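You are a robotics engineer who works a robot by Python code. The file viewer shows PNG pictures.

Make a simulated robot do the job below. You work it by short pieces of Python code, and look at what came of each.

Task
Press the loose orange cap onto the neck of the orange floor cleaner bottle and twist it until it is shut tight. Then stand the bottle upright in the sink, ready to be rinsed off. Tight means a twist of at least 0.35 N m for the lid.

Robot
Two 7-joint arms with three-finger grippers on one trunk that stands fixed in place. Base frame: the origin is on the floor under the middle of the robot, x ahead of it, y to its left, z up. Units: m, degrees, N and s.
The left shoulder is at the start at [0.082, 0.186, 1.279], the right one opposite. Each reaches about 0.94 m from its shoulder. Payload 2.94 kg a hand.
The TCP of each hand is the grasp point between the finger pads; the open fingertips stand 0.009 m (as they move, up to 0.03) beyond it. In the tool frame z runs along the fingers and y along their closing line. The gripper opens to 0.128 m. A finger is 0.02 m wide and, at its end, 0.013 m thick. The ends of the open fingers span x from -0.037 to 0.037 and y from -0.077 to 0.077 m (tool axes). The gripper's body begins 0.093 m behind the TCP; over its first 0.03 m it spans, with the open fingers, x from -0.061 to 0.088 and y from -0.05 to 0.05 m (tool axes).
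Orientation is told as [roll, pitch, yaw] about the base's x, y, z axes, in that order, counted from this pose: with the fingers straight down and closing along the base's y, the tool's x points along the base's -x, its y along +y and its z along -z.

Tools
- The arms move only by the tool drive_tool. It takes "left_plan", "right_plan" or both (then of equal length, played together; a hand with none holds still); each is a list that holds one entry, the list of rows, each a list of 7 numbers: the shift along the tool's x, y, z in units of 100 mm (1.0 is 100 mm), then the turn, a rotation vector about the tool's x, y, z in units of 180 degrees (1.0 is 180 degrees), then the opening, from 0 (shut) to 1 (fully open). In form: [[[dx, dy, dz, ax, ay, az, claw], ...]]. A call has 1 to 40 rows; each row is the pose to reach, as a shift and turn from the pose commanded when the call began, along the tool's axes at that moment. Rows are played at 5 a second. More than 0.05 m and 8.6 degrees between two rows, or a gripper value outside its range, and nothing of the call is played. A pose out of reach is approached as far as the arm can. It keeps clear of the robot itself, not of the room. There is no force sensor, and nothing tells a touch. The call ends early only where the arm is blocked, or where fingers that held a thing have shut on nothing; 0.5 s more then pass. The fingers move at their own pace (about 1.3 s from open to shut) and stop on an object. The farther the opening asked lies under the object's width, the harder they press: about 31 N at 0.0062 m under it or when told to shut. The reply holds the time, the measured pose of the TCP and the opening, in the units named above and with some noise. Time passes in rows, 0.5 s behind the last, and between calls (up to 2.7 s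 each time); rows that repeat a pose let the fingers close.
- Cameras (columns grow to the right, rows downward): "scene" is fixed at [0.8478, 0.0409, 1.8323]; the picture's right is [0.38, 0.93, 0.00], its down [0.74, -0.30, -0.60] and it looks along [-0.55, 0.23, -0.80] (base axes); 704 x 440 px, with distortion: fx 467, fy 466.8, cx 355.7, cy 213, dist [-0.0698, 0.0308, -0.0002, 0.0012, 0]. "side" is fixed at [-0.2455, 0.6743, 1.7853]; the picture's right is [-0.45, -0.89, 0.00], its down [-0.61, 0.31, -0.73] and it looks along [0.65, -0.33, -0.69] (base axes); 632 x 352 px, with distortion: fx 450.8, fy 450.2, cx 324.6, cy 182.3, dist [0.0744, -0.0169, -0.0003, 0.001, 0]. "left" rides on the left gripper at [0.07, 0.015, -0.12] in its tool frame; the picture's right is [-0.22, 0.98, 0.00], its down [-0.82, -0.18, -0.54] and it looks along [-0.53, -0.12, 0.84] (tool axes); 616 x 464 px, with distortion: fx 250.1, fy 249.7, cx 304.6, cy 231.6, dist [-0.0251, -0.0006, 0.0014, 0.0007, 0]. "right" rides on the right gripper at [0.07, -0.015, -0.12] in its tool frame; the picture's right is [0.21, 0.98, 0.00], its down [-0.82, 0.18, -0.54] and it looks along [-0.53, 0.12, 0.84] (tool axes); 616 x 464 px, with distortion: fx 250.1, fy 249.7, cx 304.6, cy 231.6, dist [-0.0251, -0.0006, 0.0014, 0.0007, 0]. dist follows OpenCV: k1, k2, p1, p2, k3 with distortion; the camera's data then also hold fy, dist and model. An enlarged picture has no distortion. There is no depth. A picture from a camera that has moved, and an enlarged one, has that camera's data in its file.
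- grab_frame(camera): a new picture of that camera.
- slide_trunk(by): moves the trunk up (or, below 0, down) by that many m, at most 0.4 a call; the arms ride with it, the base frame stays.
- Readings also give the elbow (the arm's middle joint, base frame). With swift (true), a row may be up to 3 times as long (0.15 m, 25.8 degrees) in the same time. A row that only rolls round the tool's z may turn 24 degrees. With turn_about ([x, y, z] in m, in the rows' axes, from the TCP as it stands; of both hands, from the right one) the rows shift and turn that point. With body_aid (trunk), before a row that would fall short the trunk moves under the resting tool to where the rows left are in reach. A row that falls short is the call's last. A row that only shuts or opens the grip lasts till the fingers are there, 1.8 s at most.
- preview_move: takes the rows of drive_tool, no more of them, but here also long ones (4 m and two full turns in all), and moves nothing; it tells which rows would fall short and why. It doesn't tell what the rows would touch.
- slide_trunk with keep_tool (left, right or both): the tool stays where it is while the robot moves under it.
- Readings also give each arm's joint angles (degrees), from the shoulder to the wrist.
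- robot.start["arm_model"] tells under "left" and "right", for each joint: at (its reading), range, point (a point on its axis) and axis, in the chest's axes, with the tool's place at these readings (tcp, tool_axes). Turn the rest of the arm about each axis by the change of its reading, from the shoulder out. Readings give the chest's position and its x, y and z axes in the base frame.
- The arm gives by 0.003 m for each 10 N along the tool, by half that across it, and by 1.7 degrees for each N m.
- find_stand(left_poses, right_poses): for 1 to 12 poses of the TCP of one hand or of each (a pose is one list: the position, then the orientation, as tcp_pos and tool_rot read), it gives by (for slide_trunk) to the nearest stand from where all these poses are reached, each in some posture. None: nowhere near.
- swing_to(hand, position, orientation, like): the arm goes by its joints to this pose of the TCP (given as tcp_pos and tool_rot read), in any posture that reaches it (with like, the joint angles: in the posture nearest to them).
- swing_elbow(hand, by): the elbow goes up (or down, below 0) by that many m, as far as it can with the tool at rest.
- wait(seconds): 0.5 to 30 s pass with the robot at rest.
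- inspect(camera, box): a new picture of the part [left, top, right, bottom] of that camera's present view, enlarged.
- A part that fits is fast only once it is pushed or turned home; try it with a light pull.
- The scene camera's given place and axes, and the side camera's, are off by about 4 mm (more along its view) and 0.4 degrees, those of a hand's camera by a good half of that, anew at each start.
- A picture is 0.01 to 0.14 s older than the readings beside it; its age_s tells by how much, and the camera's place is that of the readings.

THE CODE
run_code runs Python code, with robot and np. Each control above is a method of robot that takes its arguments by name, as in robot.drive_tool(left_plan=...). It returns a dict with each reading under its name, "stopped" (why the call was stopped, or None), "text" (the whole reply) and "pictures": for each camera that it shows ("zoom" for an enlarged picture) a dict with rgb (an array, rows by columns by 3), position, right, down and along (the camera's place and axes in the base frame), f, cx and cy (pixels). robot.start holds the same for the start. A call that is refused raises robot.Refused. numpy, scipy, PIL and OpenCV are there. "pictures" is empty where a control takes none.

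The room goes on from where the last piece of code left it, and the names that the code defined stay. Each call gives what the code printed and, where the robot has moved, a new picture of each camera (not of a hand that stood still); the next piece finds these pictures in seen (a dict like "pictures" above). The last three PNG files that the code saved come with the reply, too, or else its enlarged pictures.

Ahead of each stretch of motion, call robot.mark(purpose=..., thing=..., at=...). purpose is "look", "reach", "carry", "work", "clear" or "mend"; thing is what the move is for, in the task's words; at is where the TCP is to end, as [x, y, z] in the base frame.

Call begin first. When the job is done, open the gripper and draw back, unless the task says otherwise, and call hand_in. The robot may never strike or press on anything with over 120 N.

Request:
begin()

```text
The code runs in /workdir/runs/start0.
clock: 0.0
left_tcp_pos: [0.3169, 0.4468, 1.3995]
left_tool_rot: [0.0, -0.1, 0.0]
left_opening: 0.1283
left_joint angles: [155.2, 19.2, 79.3, 99.4, 43.7, 105.7, 80.7]
left_elbow: [0.3469, 0.128, 1.5225]
right_tcp_pos: [0.337, 0.0195, 1.3741]
right_tool_rot: [0.0, 0.0, -0.1]
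right_opening: 0.1282
right_joint angles: [135.5, 47.5, -46.7, 106.3, -49.9, 115.2, -74.3]
right_elbow: [0.3944, -0.2699, 1.4512]
trunk travel left (down, up): [-0.46, 0.087]
chest position: [0.0399, 0.0003, 1.2542]
chest axes: [[0.9197, 0.0, -0.3927], [0.0, 1.0, 0.0], [0.3927, 0.0, 0.9197]]
at 0 s; pictures: scene, right, left, side
```

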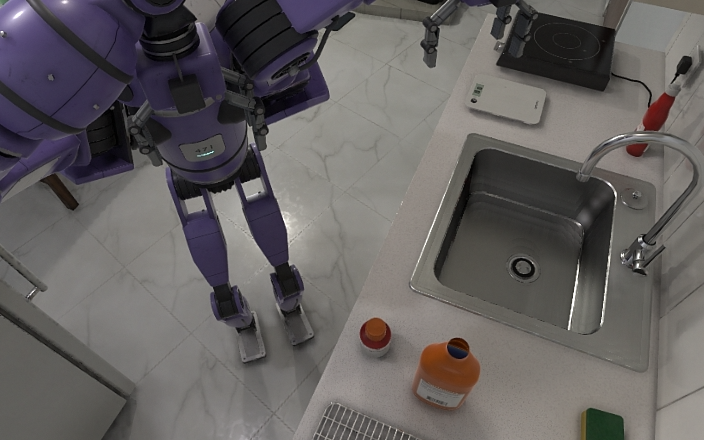

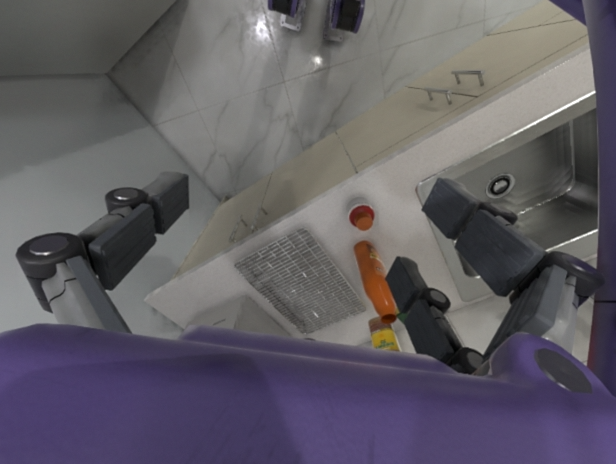

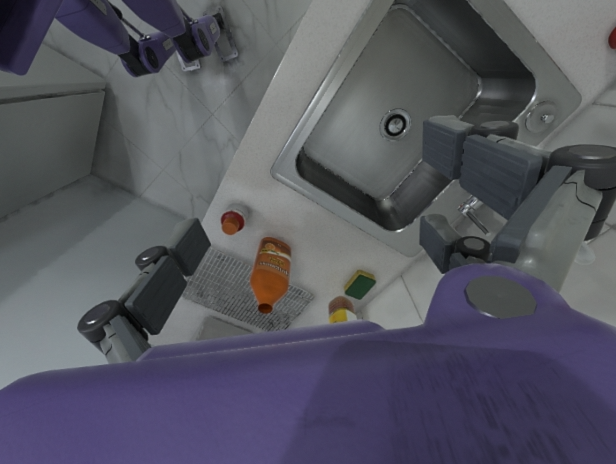

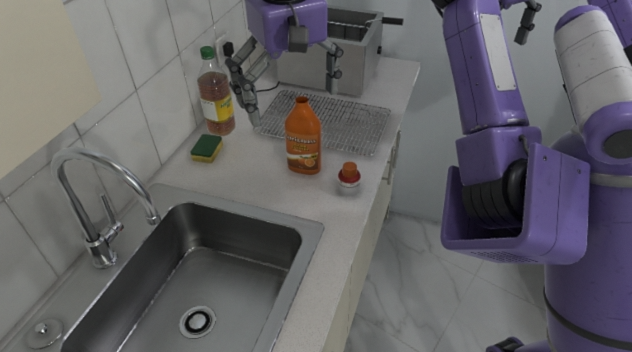

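```python
import json
print({k:v for k,v in robot.start.items() if k not in('pictures',)})
for c,p in robot.start['pictures'].items(): print(c,{k:v for k,v in p.items() if k!='rgb'})
r=robot.inspect(camera='scene',box=[340,300,500,420])
z1=r['pictures']['zoom'];print({k:v for k,v in z1.items() if k!='rgb'},z1['rgb'].shape)
r=robot.inspect(camera='side',box=[260,85,400,205])
z2=r['pictures']['zoom'];print({k:v for k,v in z2.items() if k!='rgb'},z2['rgb'].shape)
```

```text
{'stopped': None, 'text': 'clock: 0.0\nleft_tcp_pos: [0.3169, 0.4468, 1.3995]\nleft_tool_rot: [0.0, -0.1, 0.0]\nleft_opening: 0.1283\nleft_joint angles: [155.2, 19.2, 79.3, 99.4, 43.7, 105.7, 80.7]\nleft_elbow: [0.3469, 0.128, 1.5225]\nright_tcp_pos: [0.337, 0.0195, 1.3741]\nright_tool_rot: [0.0, 0.0, -0.1]\nright_opening: 0.1282\nright_joint angles: [135.5, 47.5, -46.7, 106.3, -49.9, 115.2, -74.3]\nright_elbow: [0.3944, -0.2699, 1.4512]\ntrunk travel left (down, up): [-0.46, 0.087]\nchest position: [0.0399, 0.0003, 1.2542]\nchest axes: [[0.9197, 0.0, -0.3927], [0.0, 1.0, 0.0], [0.3927, 0.0, 0.9197]]', 'clock': 0.0, 'left_tcp_pos': [0.3169, 0.4468, 1.3995], 'left_tool_rot': [0.0, -0.1, 0.0], 'left_opening': 0.1283, 'left_joint angles': [155.2, 19.2, 79.3, 99.4, 43.7, 105.7, 80.7], 'left_elbow': [0.3469, 0.128, 1.5225], 'right_tcp_pos': [0.337, 0.0195, 1.3741], 'right_tool_rot': [0.0, 0.0, -0.1], 'right_opening': 0.1282, 'right_joint angles': [135.5, 47.5, -46.7, 106.3, -49.9, 115.2, -74.3], 'right_elbow': [0.3944, -0.2699, 1.4512], 'trunk travel left (down, up)': [-0.46, 0.087], 'chest position': [0.0399, 0.0003, 1.2542], 'chest axes': [[0.9197, 0.0, -0.3927], [0.0, 1.0, 0.0], [0.3927, 0.0, 0.9197]], 'arm_model': {'left': {'at': [155.23, 19.18, 79.25, 99.38, 43.73, 105.68, 80.65], 'range': [[-66.0, 170.0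], [-23.0, 147.0], [-147.0, 147.0], [2.0, 144.0], [-164.0, 164.0], [-115.0, 115.0], [-172.0, 172.0]], 'point': [[0.02, 0.1256, 0.0], [0.0291, 0.1864, 0.0393], [0.0748, 0.1608, 0.1351], [0.1758, 0.1298, 0.3691], [0.1609, 0.2294, 0.418], [0.1039, 0.4465, 0.4609], [0.1255, 0.4465, 0.4103]], 'axis': [[0.0, -0.9553, -0.2955], [-0.908, -0.1238, 0.4004], [-0.4188, 0.2349, -0.8772], [-0.8893, -0.3014, 0.3439], [0.2494, -0.95, -0.1878], [-0.9076, -0.1617, -0.3876], [-0.3927, -0.0004, 0.9197]], 'slides': [False, False, False, False, False, False, False], 'tcp': [0.1974, 0.4466, 0.242], 'tool_axes': [[-0.9197, 0.0008, -0.3927], [0.0006, 1.0, 0.0006], [0.3927, 0.0004, -0.9197]]}, 'right': {'at': [135.51, 47.47, -46.73, 106.28, -49.9, 115.16, -74.34], 'range': [[-66.0, 170.0], [-23.0, 147.0], [-147.0, 147.0], [2.0, 144.0], [-164.0, 164.0], [-115.0, 115.0], [-172.0, 172.0]], 'point': [[0.02, -0.1256, 0.0], [0.0351, -0.1877, 0.0353], [0.1012, -0.2204, 0.1158], [0.2482, -0.2711, 0.3201], [0.2222, -0.1793, 0.3786], [0.1326, 0.0198, 0.4461], [0.1542, 0.0198, 0.3956]], 'axis': [[0.0, -0.9553, 0.2955], [0.7134, -0.2071, -0.6695], [0.6052, -0.2997, 0.7375], [-0.7617, -0.4875, 0.4269], [-0.3919, 0.8712, 0.2956], [-0.8853, -0.2698, -0.3787], [0.3931, 0.0008, -0.9195]], 'slides': [False, False, False, False, False, False, False], 'tcp': [0.2262, 0.02, 0.2273], 'tool_axes': [[-0.9195, 0.0002, -0.3931], [-0.0001, 1.0, 0.0008], [0.3931, 0.0008, -0.9195]]}}}
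scene {'position': array([0.8478, 0.0409, 1.8323]), 'right': array([0.3779, 0.9258, 0.    ]), 'down': array([ 0.7416, -0.3027, -0.5987]), 'along': array([-0.5543,  0.2263, -0.801 ]), 'f': 467.0, 'cx': 355.7, 'cy': 213.0, 'fy': 466.8, 'dist': array([-0.0698,  0.0308, -0.0002,  0.0012,  0.    ]), 'model': 'radial', 'age_s': 0.067}
right {'position': array([0.2672, 0.0043, 1.4922]), 'right': array([-0.2141,  0.9768,  0.    ]), 'down': array([0.8218, 0.1801, 0.5405]), 'along': array([ 0.528 ,  0.1158, -0.8413]), 'f': 250.1, 'cx': 304.6, 'cy': 231.6, 'fy': 249.7, 'dist': array([-0.0251, -0.0006,  0.0014,  0.0007,  0.    ]), 'model': 'radial', 'age_s': 0.043}
left {'position': array([0.2461, 0.4615, 1.5186]), 'right': array([2.181e-01, 9.759e-01, 3.000e-04]), 'down': array([ 0.8211, -0.1837,  0.5404]), 'along': array([ 0.5275, -0.1176, -0.8414]), 'f': 250.1, 'cx': 304.6, 'cy': 231.6, 'fy': 249.7, 'dist': array([-0.0251, -0.0006,  0.0014,  0.0007,  0.    ]), 'model': 'radial', 'age_s': 0.024}
side {'position': array([-0.2455,  0.6743,  1.7853]), 'right': array([-0.453 , -0.8915,  0.    ]), 'down': array([-0.6116,  0.3108, -0.7276]), 'along': array([ 0.6486, -0.3296, -0.686 ]), 'f': 450.8, 'cx': 324.6, 'cy': 182.3, 'fy': 450.2, 'dist': array([ 0.0744, -0.0169, -0.0003,  0.001 ,  0.    ]), 'model': 'radial', 'age_s': 0.061}
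{'position': array([0.8478, 0.0409, 1.8323]), 'right': array([0.3779, 0.9258, 0.    ]), 'down': array([ 0.7416, -0.3027, -0.5987]), 'along': array([-0.5543,  0.2263, -0.801 ]), 'f': 1669.2, 'cx': 118.4, 'cy': -312.1, 'age_s': 0.067} (442, 704, 3)
{'position': array([-0.2455,  0.6743,  1.7853]), 'right': array([-0.453 , -0.8915,  0.    ]), 'down': array([-0.6116,  0.3108, -0.7276]), 'along': array([ 0.6486, -0.3296, -0.686 ]), 'f': 1321.3, 'cx': 300.3, 'cy': 284.4, 'age_s': 0.061} (351, 632, 3)
at 0 s; pictures: 002_zoom.png, 003_zoom.png
```

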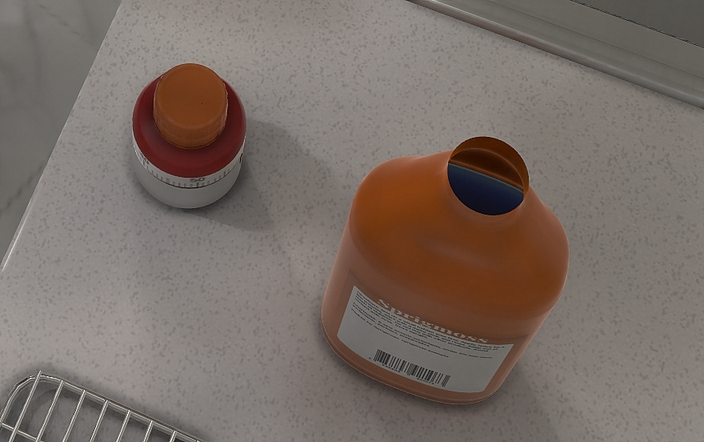

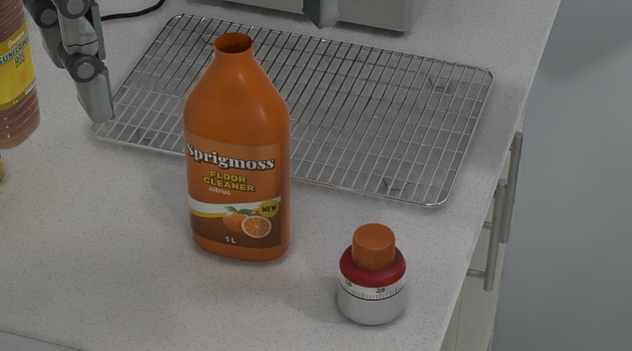

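```python
from PIL import Image
import cv2
def save(p,name,scale=1):
    im=Image.fromarray(p['rgb'] if isinstance(p,dict) else p)
    if scale!=1: im=im.resize((int(im.width*scale),int(im.height*scale)),Image.LANCZOS)
    im.save(name)
def zoom(cam,box):
    return robot.inspect(camera=cam,box=box)['pictures']['zoom']
a1=zoom('scene',[345,310,409,365]); a2=zoom('side',[315,155,385,201]); a3=zoom('left',[205,195,265,245])
save(a1,'a1.png',1.5);save(a2,'a2.png',1.5);save(a3,'a3.png',1.5)
for a in (a1,a2,a3): print({k:v for k,v in a.items() if k!='rgb'},a['rgb'].shape)
```

```text
{'position': array([0.8478, 0.0409, 1.8323]), 'right': array([0.3779, 0.9258, 0.    ]), 'down': array([ 0.7416, -0.3027, -0.5987]), 'along': array([-0.5543,  0.2263, -0.801 ]), 'f': 3685.3, 'cx': 183.1, 'cy': -768.3, 'age_s': 0.067} (442, 704, 3)
{'position': array([-0.2455,  0.6743,  1.7853]), 'right': array([-0.453 , -0.8915,  0.    ]), 'down': array([-0.6116,  0.3108, -0.7276]), 'along': array([ 0.6486, -0.3296, -0.686 ]), 'f': 3439.1, 'cx': 122.8, 'cy': 208.4, 'age_s': 0.061} (351, 632, 3)
{'position': array([0.2461, 0.4615, 1.5186]), 'right': array([2.181e-01, 9.759e-01, 3.000e-04]), 'down': array([ 0.8211, -0.1837,  0.5404]), 'along': array([ 0.5275, -0.1176, -0.8414]), 'f': 2296.8, 'cx': 950.0, 'cy': 338.9, 'age_s': 0.024} (462, 616, 3)
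at 0 s; pictures: a1.png, a2.png, a3.png
```

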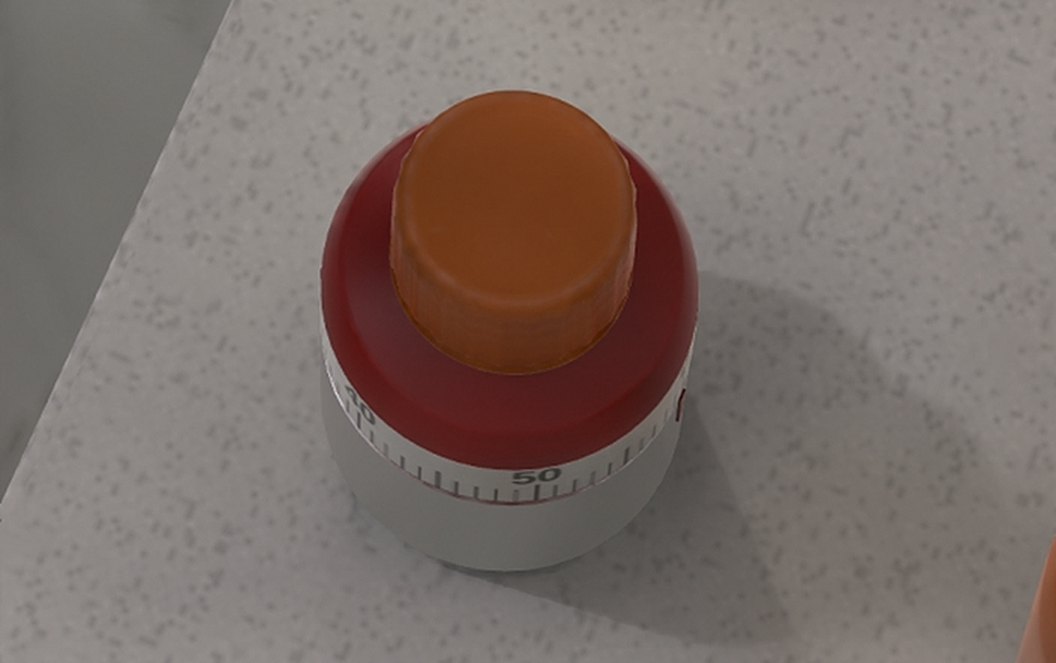

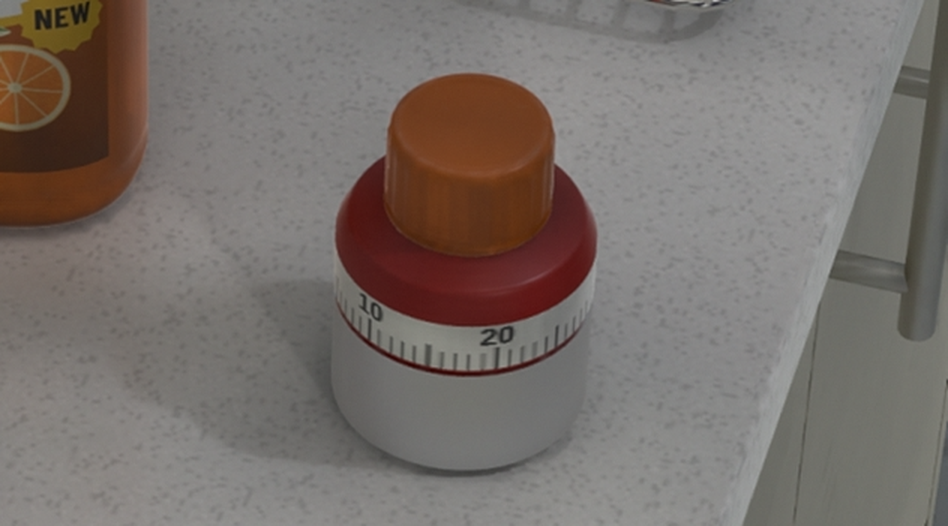

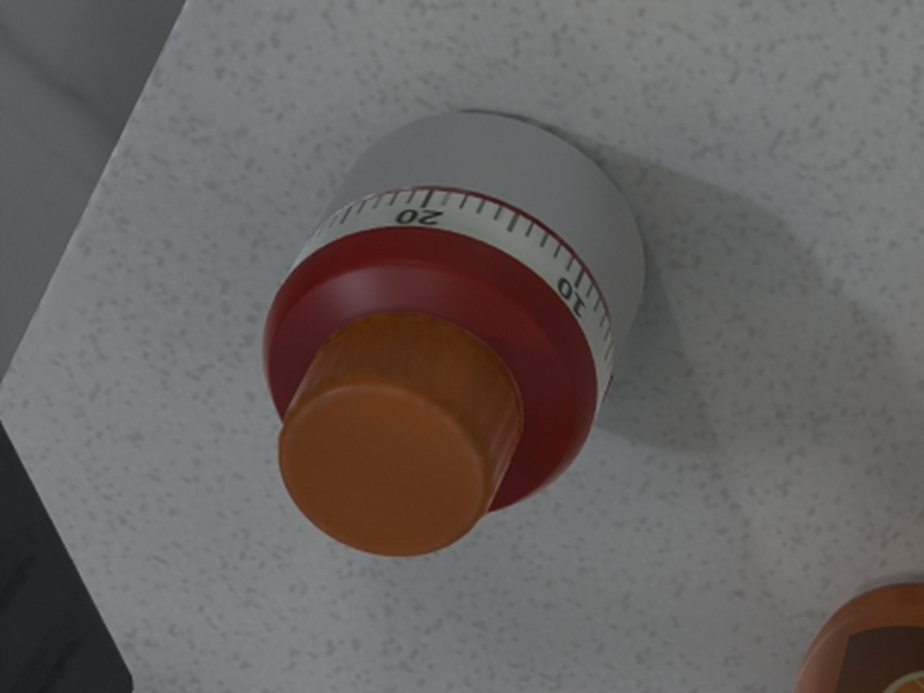

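```python
b1=zoom('scene',[405,328,495,415]); b2=zoom('side',[270,90,340,180]); b3=zoom('left',[235,230,310,320])
save(b1,'b1.png',1.5);save(b2,'b2.png',2);save(b3,'b3.png',1.5)
for a in (b1,b2,b3): print({k:v for k,v in a.items() if k!='rgb'},a['rgb'].shape)
```

```text
{'position': array([0.8478, 0.0409, 1.8323]), 'right': array([0.3779, 0.9258, 0.    ]), 'down': array([ 0.7416, -0.3027, -0.5987]), 'along': array([-0.5543,  0.2263, -0.801 ]), 'f': 2292.2, 'cx': -117.0, 'cy': -567.8, 'age_s': 0.067} (442, 704, 3)
{'position': array([-0.2455,  0.6743,  1.7853]), 'right': array([-0.453 , -0.8915,  0.    ]), 'down': array([-0.6116,  0.3108, -0.7276]), 'along': array([ 0.6486, -0.3296, -0.686 ]), 'f': 1762.1, 'cx': 392.5, 'cy': 360.0, 'age_s': 0.061} (351, 632, 3)
{'position': array([0.2461, 0.4615, 1.5186]), 'right': array([2.181e-01, 9.759e-01, 3.000e-04]), 'down': array([ 0.8211, -0.1837,  0.5404]), 'along': array([ 0.5275, -0.1176, -0.8414]), 'f': 1276.7, 'cx': 472.6, 'cy': 8.1, 'age_s': 0.024} (462, 616, 3)
at 0 s; pictures: b1.png, b2.png, b3.png
```

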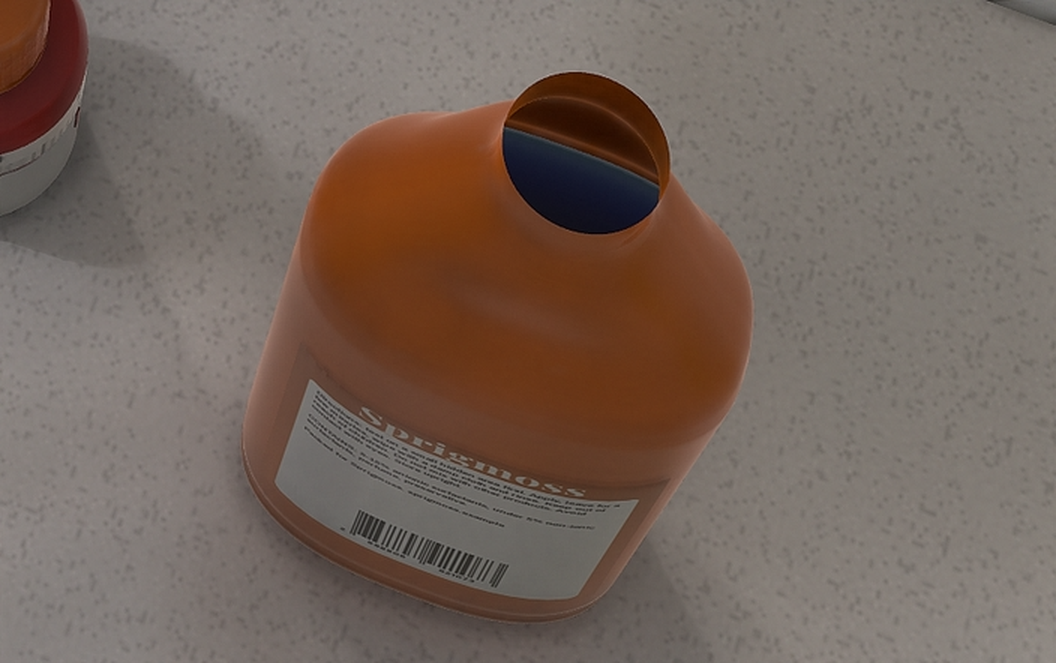

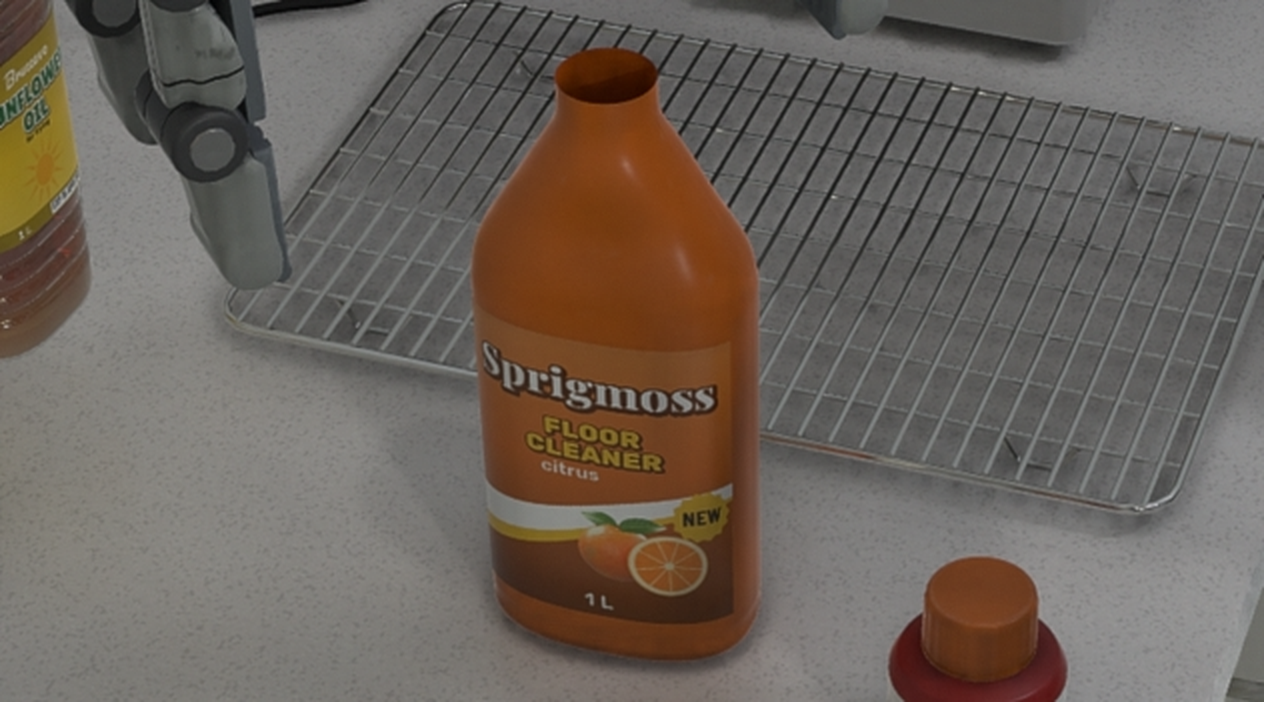

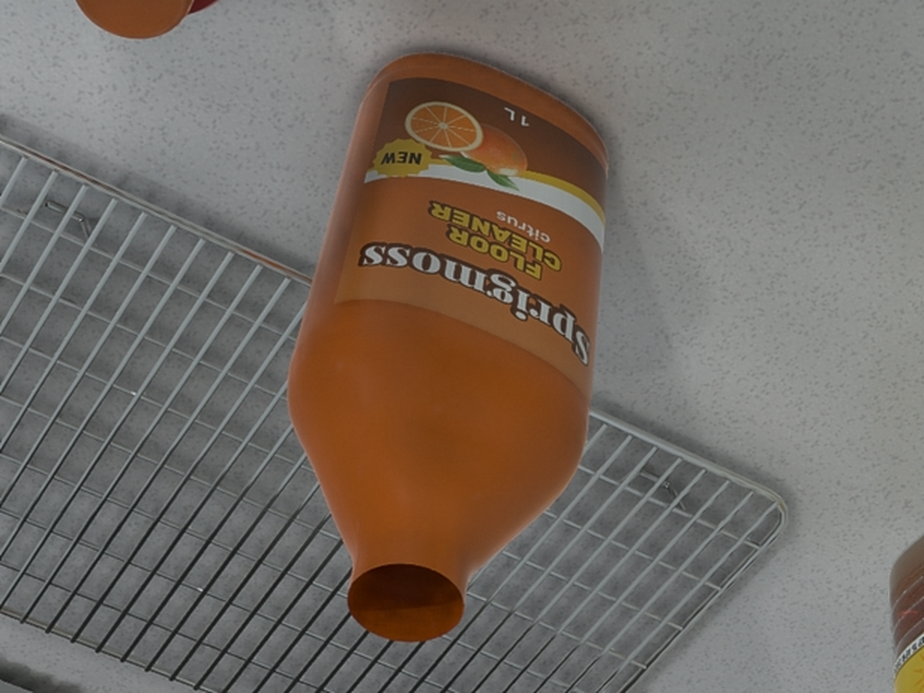

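```python
a4=zoom('right',[335,195,390,240]); b4=zoom('right',[335,235,420,330]); b5=zoom('side',[280,88,330,118])
save(a4,'a4.png',1.5);save(b4,'b4.png',1.5);save(b5,'b5.png',1.5)
for a in (a4,b4,b5): print({k:v for k,v in a.items() if k!='rgb'},a['rgb'].shape)
```

```text
{'position': array([0.2672, 0.0043, 1.4922]), 'right': array([-0.2141,  0.9768,  0.    ]), 'down': array([0.8218, 0.1801, 0.5405]), 'along': array([ 0.528 ,  0.1158, -0.8413]), 'f': 2553.4, 'cx': -285.0, 'cy': 375.8, 'age_s': 0.043} (462, 616, 3)
{'position': array([0.2672, 0.0043, 1.4922]), 'right': array([-0.2141,  0.9768,  0.    ]), 'down': array([0.8218, 0.1801, 0.5405]), 'along': array([ 0.528 ,  0.1158, -0.8413]), 'f': 1205.8, 'cx': -45.7, 'cy': -16.4, 'age_s': 0.043} (462, 616, 3)
{'position': array([-0.2455,  0.6743,  1.7853]), 'right': array([-0.453 , -0.8915,  0.    ]), 'down': array([-0.6116,  0.3108, -0.7276]), 'along': array([ 0.6486, -0.3296, -0.686 ]), 'f': 5296.0, 'cx': 546.1, 'cy': 1105.5, 'age_s': 0.061} (351, 632, 3)
at 0 s; pictures: a4.png, b4.png, b5.png
```

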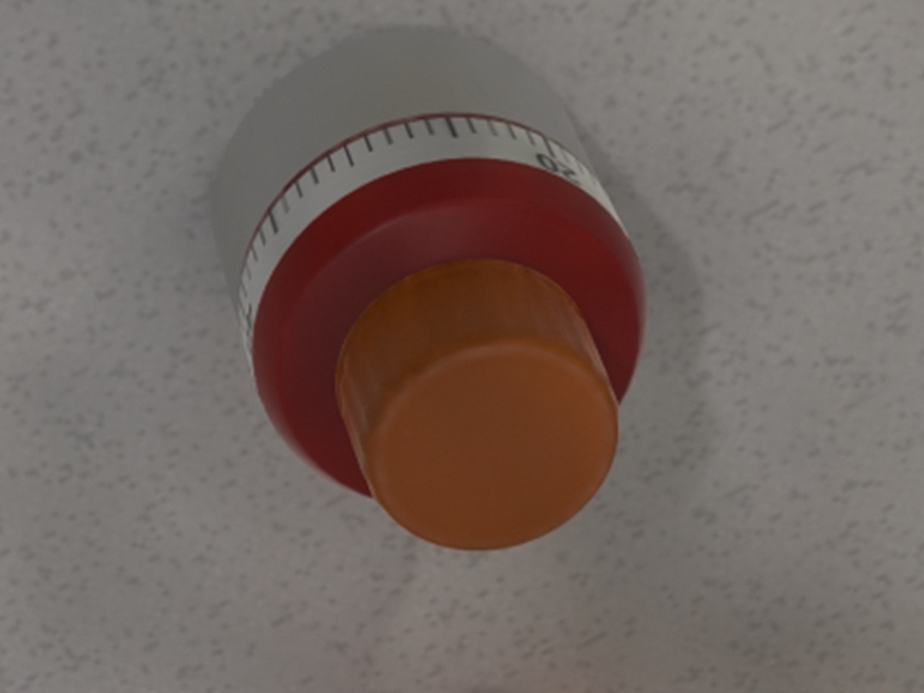

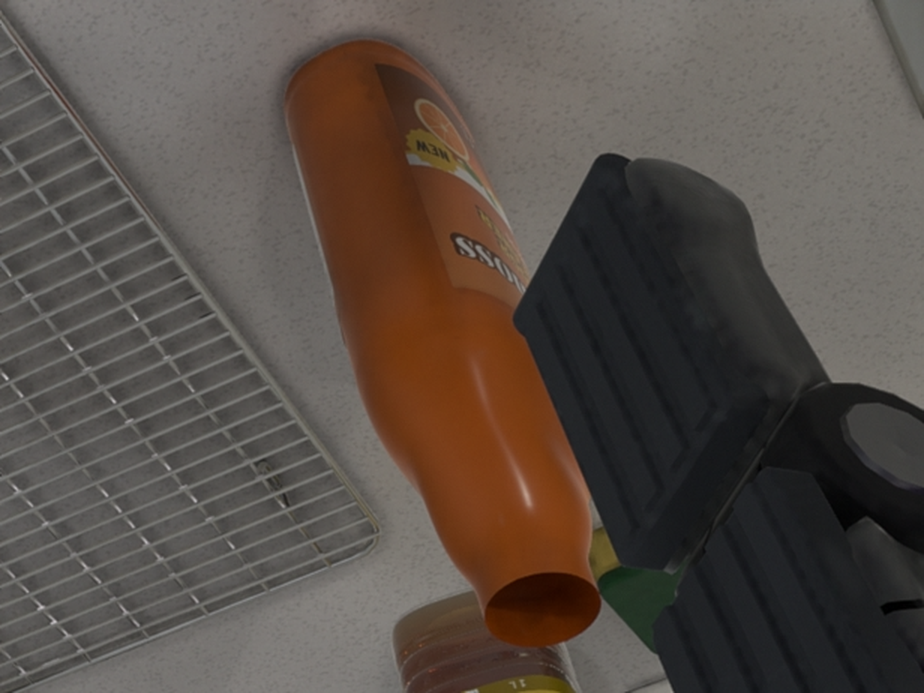

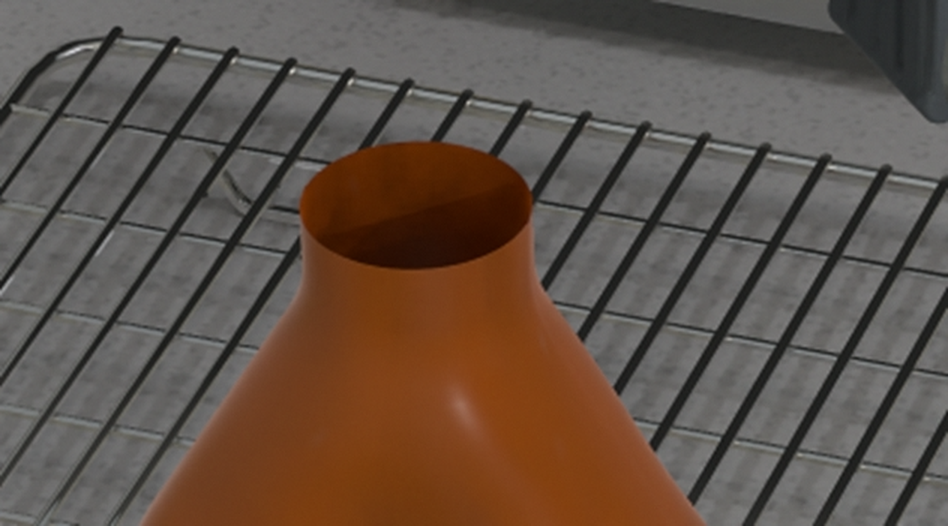

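```python
def ray(p,u,v,s=1):
    # pixel in saved picture at scale s
    u=(u+0.5)/s-0.5; v=(v+0.5)/s-0.5
    if 'dist' in p:
        K=np.array([[p['f'],0,p['cx']],[0,p.get('fy',p['f']),p['cy']],[0,0,1]])
        x,y=cv2.undistortPoints(np.array([[[u,v]]],float),K,np.array(p['dist'],float))[0,0]
    else:
        x=(u-p['cx'])/p['f']; y=(v-p['cy'])/p['f']
    d=np.array(p['along'])+x*np.array(p['right'])+y*np.array(p['down'])
    return np.array(p['position']),d/np.linalg.norm(d)
def proj(p,X,s=1):
    X=np.atleast_2d(X)-p['position']
    z=X@p['along'];x=X@p['right']/z;y=X@p['down']/z
    if 'dist' in p:
        k1,k2,p1,p2,k3=p['dist'];r2=x*x+y*y;f=1+k1*r2+k2*r2**2+k3*r2**3
        x,y=x*f+2*p1*x*y+p2*(r2+2*x*x),y*f+p1*(r2+2*y*y)+2*p2*x*y
    uv=np.stack([x*p['f']+p['cx'],y*p.get('fy',p['f'])+p['cy']],1)
    return (uv+0.5)*s-0.5
def tri(rays):
    A=np.zeros((3,3));b=np.zeros(3)
    for o,d in rays:
        M=np.eye(3)-np.outer(d,d);A+=M;b+=M@o
    X=np.linalg.solve(A,b)
    return X,[np.round(((np.eye(3)-np.outer(d,d))@(o-X))*1000,1) for o,d in rays]
def onz(r,z):
    o,d=r; return o+d*(z-o[2])/d[2]
np.set_printoptions(precision=4,suppress=True)
capr=[ray(a1,514,199,1.5),ray(a2,471,125,1.5),ray(a3,384,469,1.5),ray(a4,492,445,1.5)]
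C,e=tri(capr);print(C,e)
neckr=[ray(b1,586,153,1.5),ray(b5,416,205,1.5),ray(b3,406,602,1.5),ray(b4,543,609.5,1.5)]
N,e=tri(neckr);print(N,e)
for p,w in ((a1,244),(a2,169),(a3,215),(a4,253)):
    print('cap d',w/1.5/p['f']*((C-p['position'])@p['along']))
for p,w in ((b1,166),(b5,232),(b3,116),(b4,116)):
    print('neck d',w/1.5/p['f']*((N-p['position'])@p['along']))
```

```text
[0.5298 0.2071 0.9922] [array([1.8, 4.3, 0.2]), array([ 0.1, -1.7,  1.1]), array([-2.4, -0.9, -0.9]), array([ 0.5, -1.8, -0.5])]
[0.6664 0.279  1.1416] [array([1.9, 4.2, 1. ]), array([-0.4, -1.6,  0.5]), array([-2.2, -1.7, -1.5]), array([ 0.7, -0.9,  0.1])]
cap d 0.039143215342751676
cap d 0.03934211104136983
cap d 0.03884560624516123
cap d 0.03849549340128798
neck d 0.03416551315302244
neck d 0.033975789996595236
neck d 0.03394592105640869
neck d 0.03447695895456948
at 0 s; pictures: none, as the robot has not moved
```

```python
s1=zoom('scene',[400,110,704,380]); s2=zoom('side',[20,140,340,352]); s3=zoom('left',[260,0,600,270])
save(s1,'s1.png',1.5);save(s2,'s2.png',1.5);save(s3,'s3.png',1.5)
```

```text
at 0 s; pictures: s1.png, s2.png, s3.png
```

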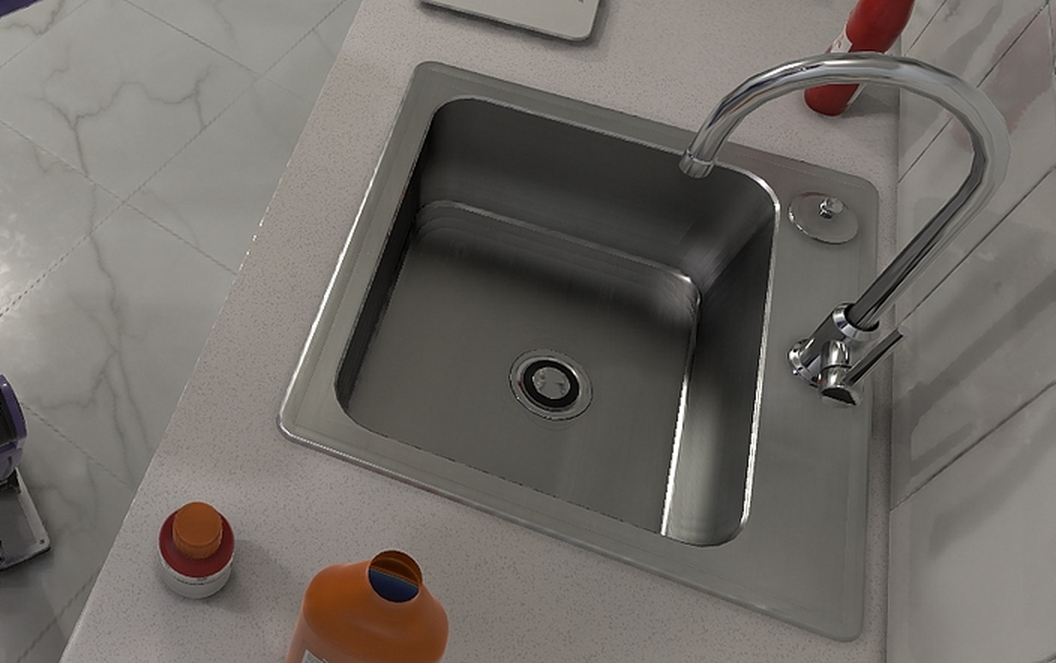

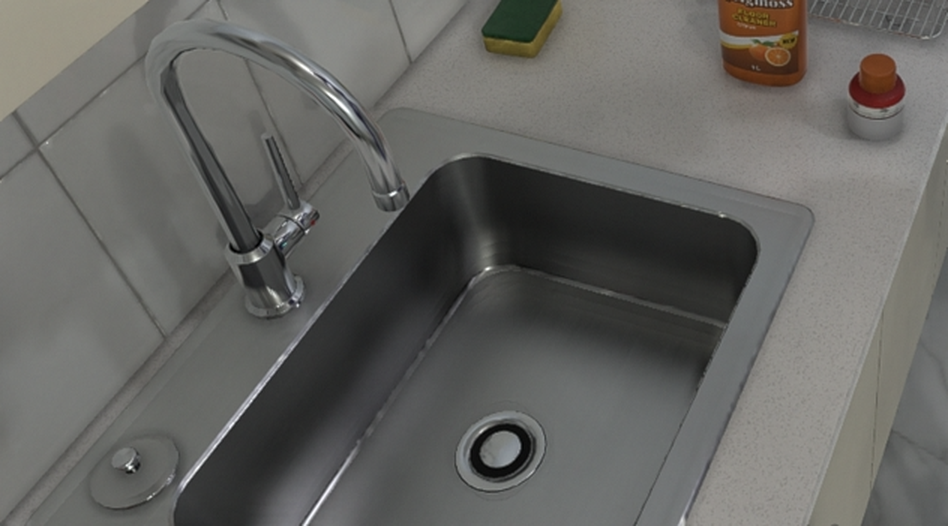

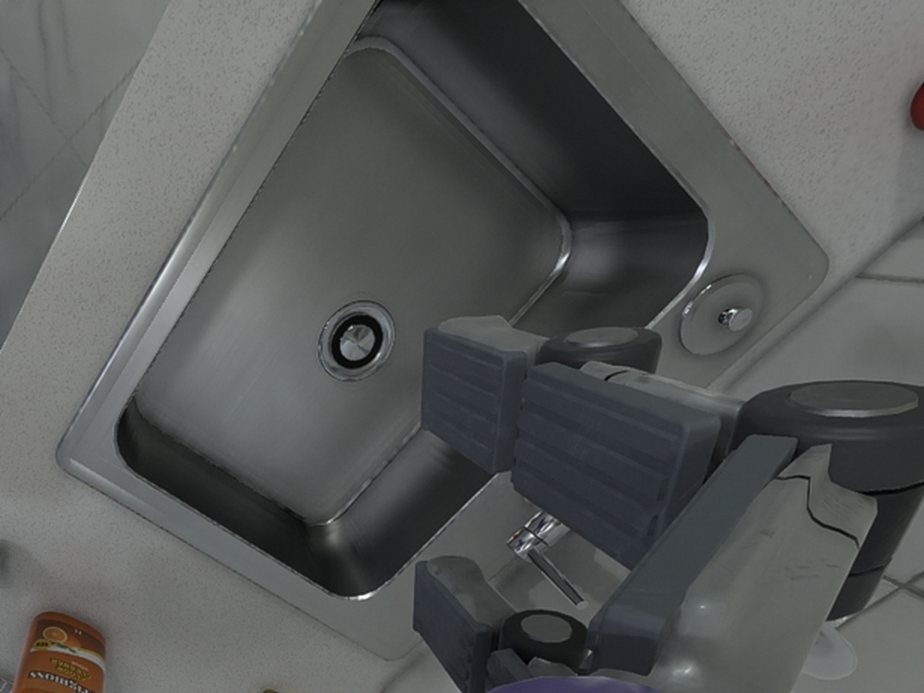

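```python
D,e=tri([ray(s1,551,384,1.5),ray(s2,500.5,451,1.5),ray(s3,357,340.5,1.5)]);print('drain',D,e)
X,e=tri([ray(s1,283,432,1.5),ray(s2,811,209,1.5),ray(s3,57,463,1.5)]);print('corner',X,e)
X,e=tri([ray(s1,696,168,1.5),ray(s2,393,203,1.5)]);print('spout',X,e)
X,e=tri([ray(s1,835,205,1.5),ray(s2,123,458,1.5),ray(s3,741,319,1.5)]);print('plug',X,e)
X,e=tri([ray(s1,900,335,1.5),ray(s2,268,137,1.5),ray(s3,581,602,1.5)]);print('lever',X,e)
X,e=tri([ray(s1,857,318,1.5),ray(s2,247,243,1.5)]);print('tap body top',X,e)
P0=robot.start['pictures']
def ortho(p,z,xr=(0.0,1.2),yr=(-0.3,1.1),res=0.0015):
    xs=np.arange(xr[1],xr[0],-res);ys=np.arange(yr[1],yr[0],-res)
    Y,X=np.meshgrid(ys,xs);pts=np.stack([X.ravel(),Y.ravel(),np.full(X.size,z)],1)
    uv=proj(p,pts).astype(np.float32)
    im=cv2.remap(p['rgb'],uv[:,0].reshape(X.shape),uv[:,1].reshape(X.shape),cv2.INTER_CUBIC)
    return im
def grid(im,xr=(0.0,1.2),yr=(-0.3,1.1),res=0.0015,st=0.1):
    im=im.copy()
    for x in np.arange(np.ceil(xr[0]/st)*st,xr[1],st):
        v=int(round((xr[1]-x)/res));cv2.line(im,(0,v),(im.shape[1],v),(0,255,255),1);cv2.putText(im,'%.2f'%x,(0,v-2),0,0.4,(255,255,0))
    for y in np.arange(np.ceil(yr[0]/st)*st,yr[1],st):
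        u=int(round((yr[1]-y)/res));cv2.line(im,(u,0),(u,im.shape[0]),(0,255,255),1);cv2.putText(im,'%.2f'%y,(u+2,12),0,0.4,(255,255,0))
    return im
save(grid(ortho(P0['scene'],0.905)),'o1.png');save(grid(ortho(P0['side'],0.905)),'o2.png');save(grid(ortho(P0['left'],0.905)),'o3.png')
```

```text
drain [0.4321 0.6945 0.739 ] [array([3.3, 4.2, 1.3]), array([-0.5, -3.3, -0.4]), array([-2.8, -0.8, -0.9])]
corner [0.4453 0.3321 0.9109] [array([ 3.7,  4.8, -0.1]), array([-0.7, -3.2,  0.7]), array([-3. , -1.6, -0.6])]
spout [0.444  0.7057 1.1149] [array([1.8, 3.2, 2. ]), array([-1.8, -3.2, -2. ])]
plug [0.4404 0.9704 0.9371] [array([2.1, 3.9, 3.1]), array([-1.1, -2.8, -1.8]), array([-1. , -1.1, -1.3])]
lever [0.6255 0.7912 1.0636] [array([1.8, 2.5, 1.9]), array([ 0. , -2.4, -0.3]), array([-1.8, -0.1, -1.6])]
tap body top [0.5773 0.8379 0.994 ] [array([1.1, 2.1, 1.6]), array([-1.1, -2.1, -1.6])]
at 0 s; pictures: o1.png, o2.png, o3.png
```

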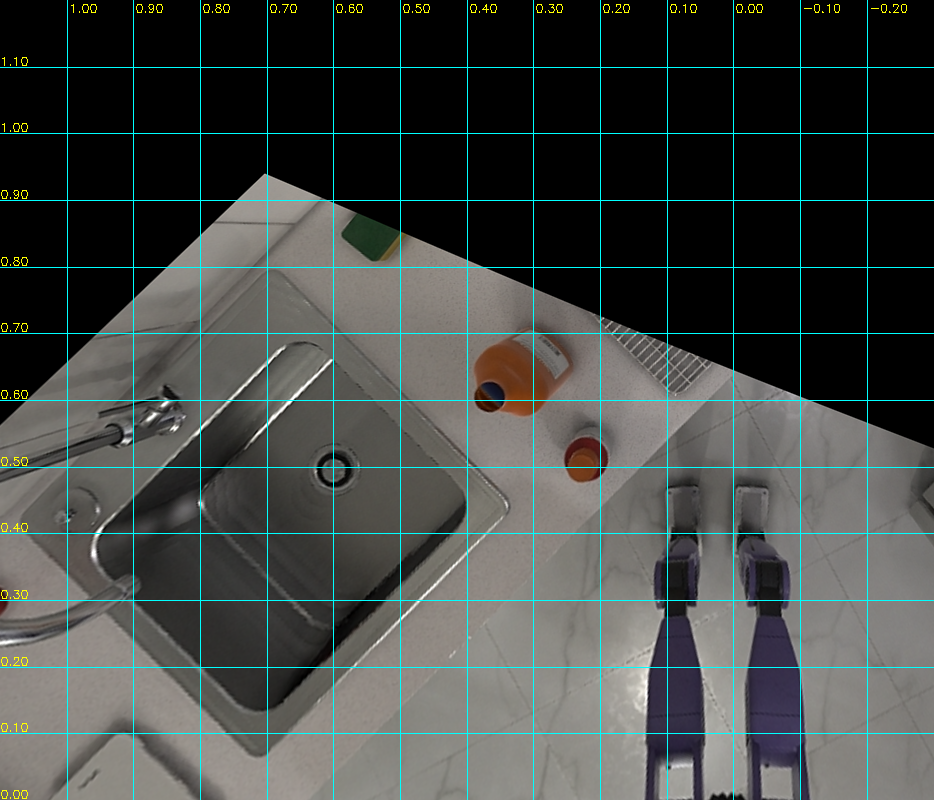

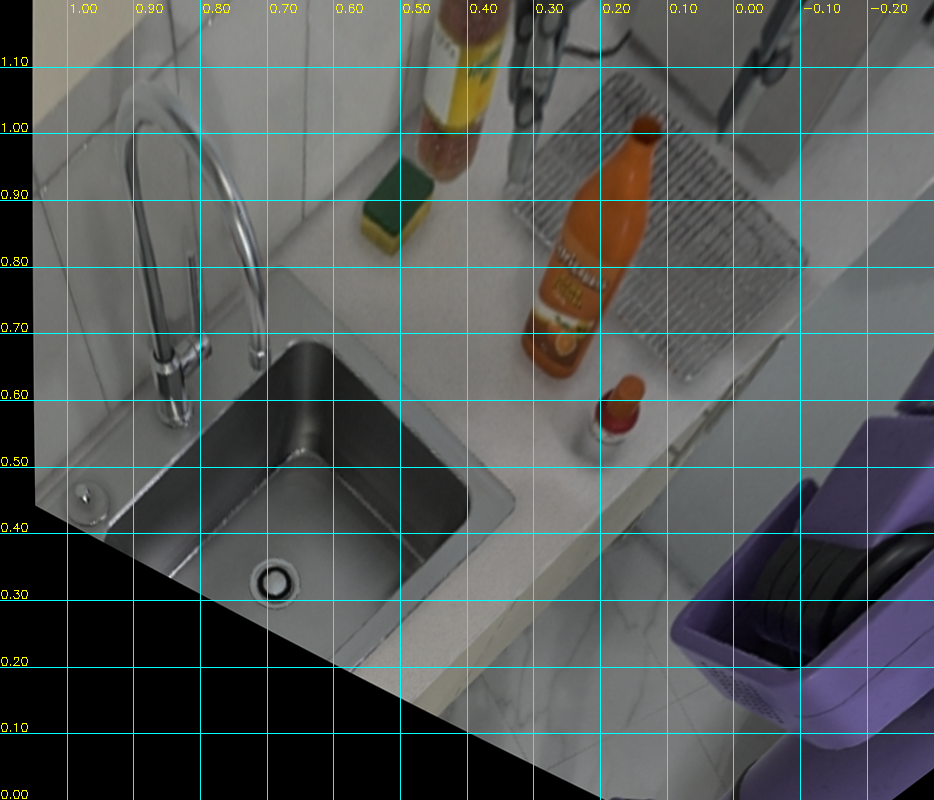

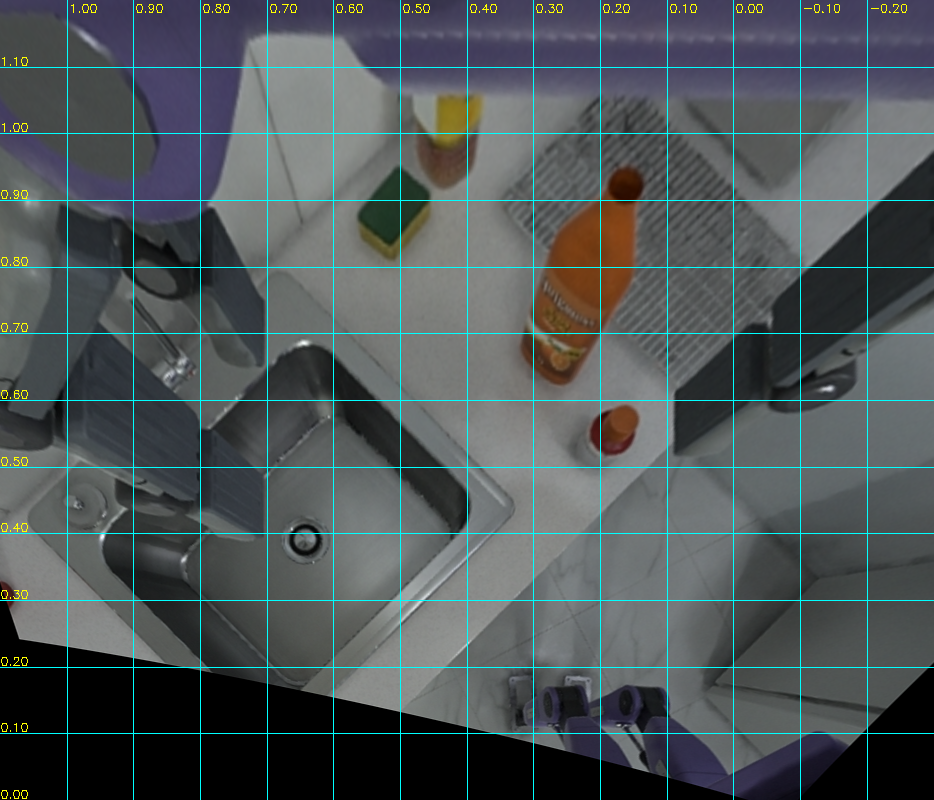

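```python
f1=zoom('scene',[400,0,560,90]); f2=zoom('side',[205,0,365,135]); f3=zoom('scene',[105,60,295,190])
save(f1,'f1.png',1.5);save(f2,'f2.png',2);save(f3,'f3.png',1.5)
```

```text
at 0 s; pictures: f1.png, f2.png, f3.png
```

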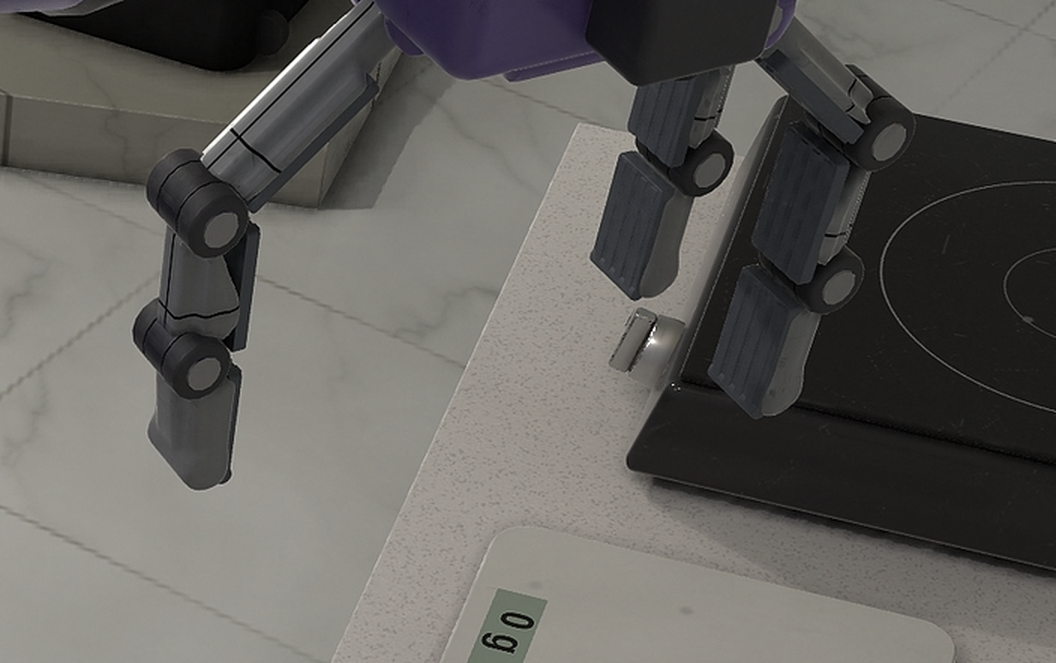

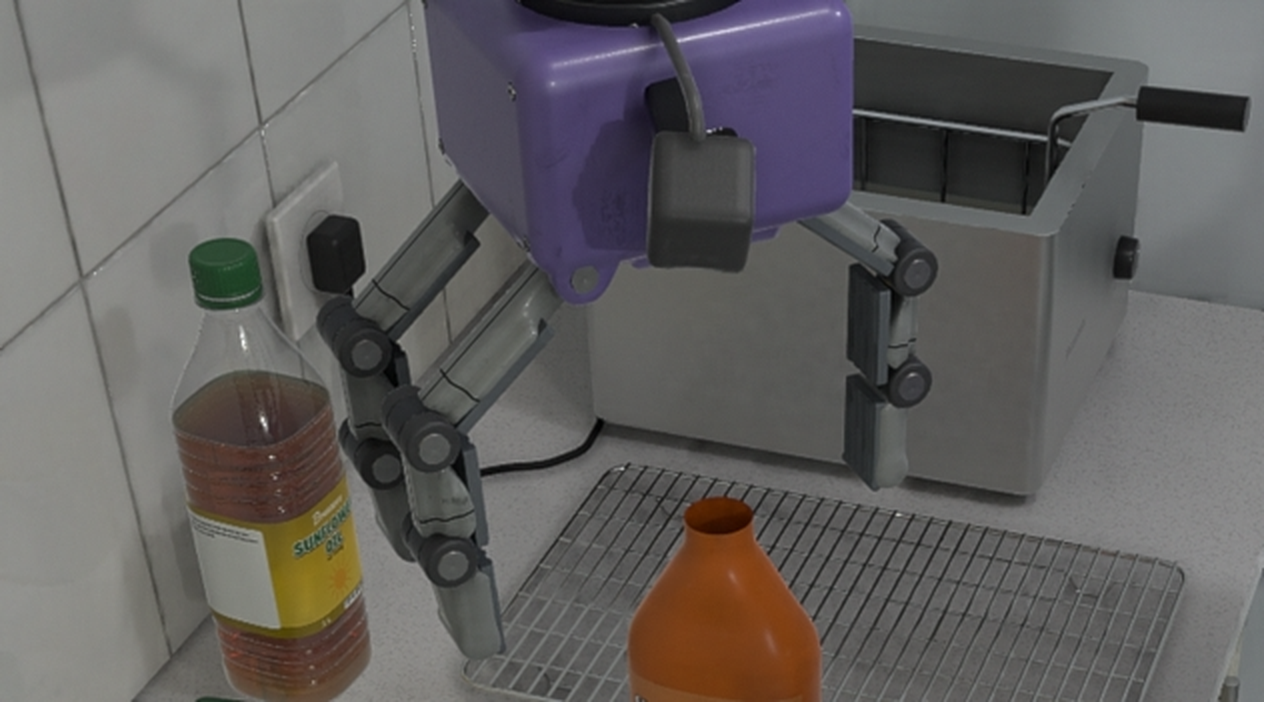

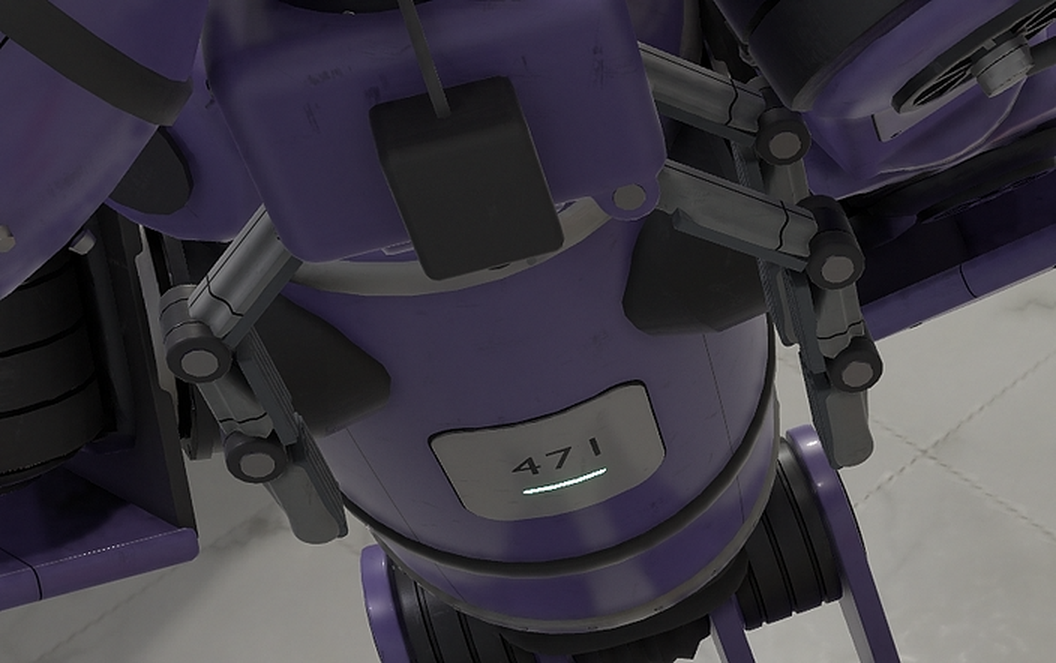

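```python
f4=zoom('left',[390,90,616,300]); f5=zoom('left',[60,200,240,370]); f6=zoom('side',[400,0,632,280])
save(f4,'f4.png',1.5);save(f5,'f5.png',1.5);save(f6,'f6.png',2)
```

```text
at 0 s; pictures: f4.png, f5.png, f6.png
```

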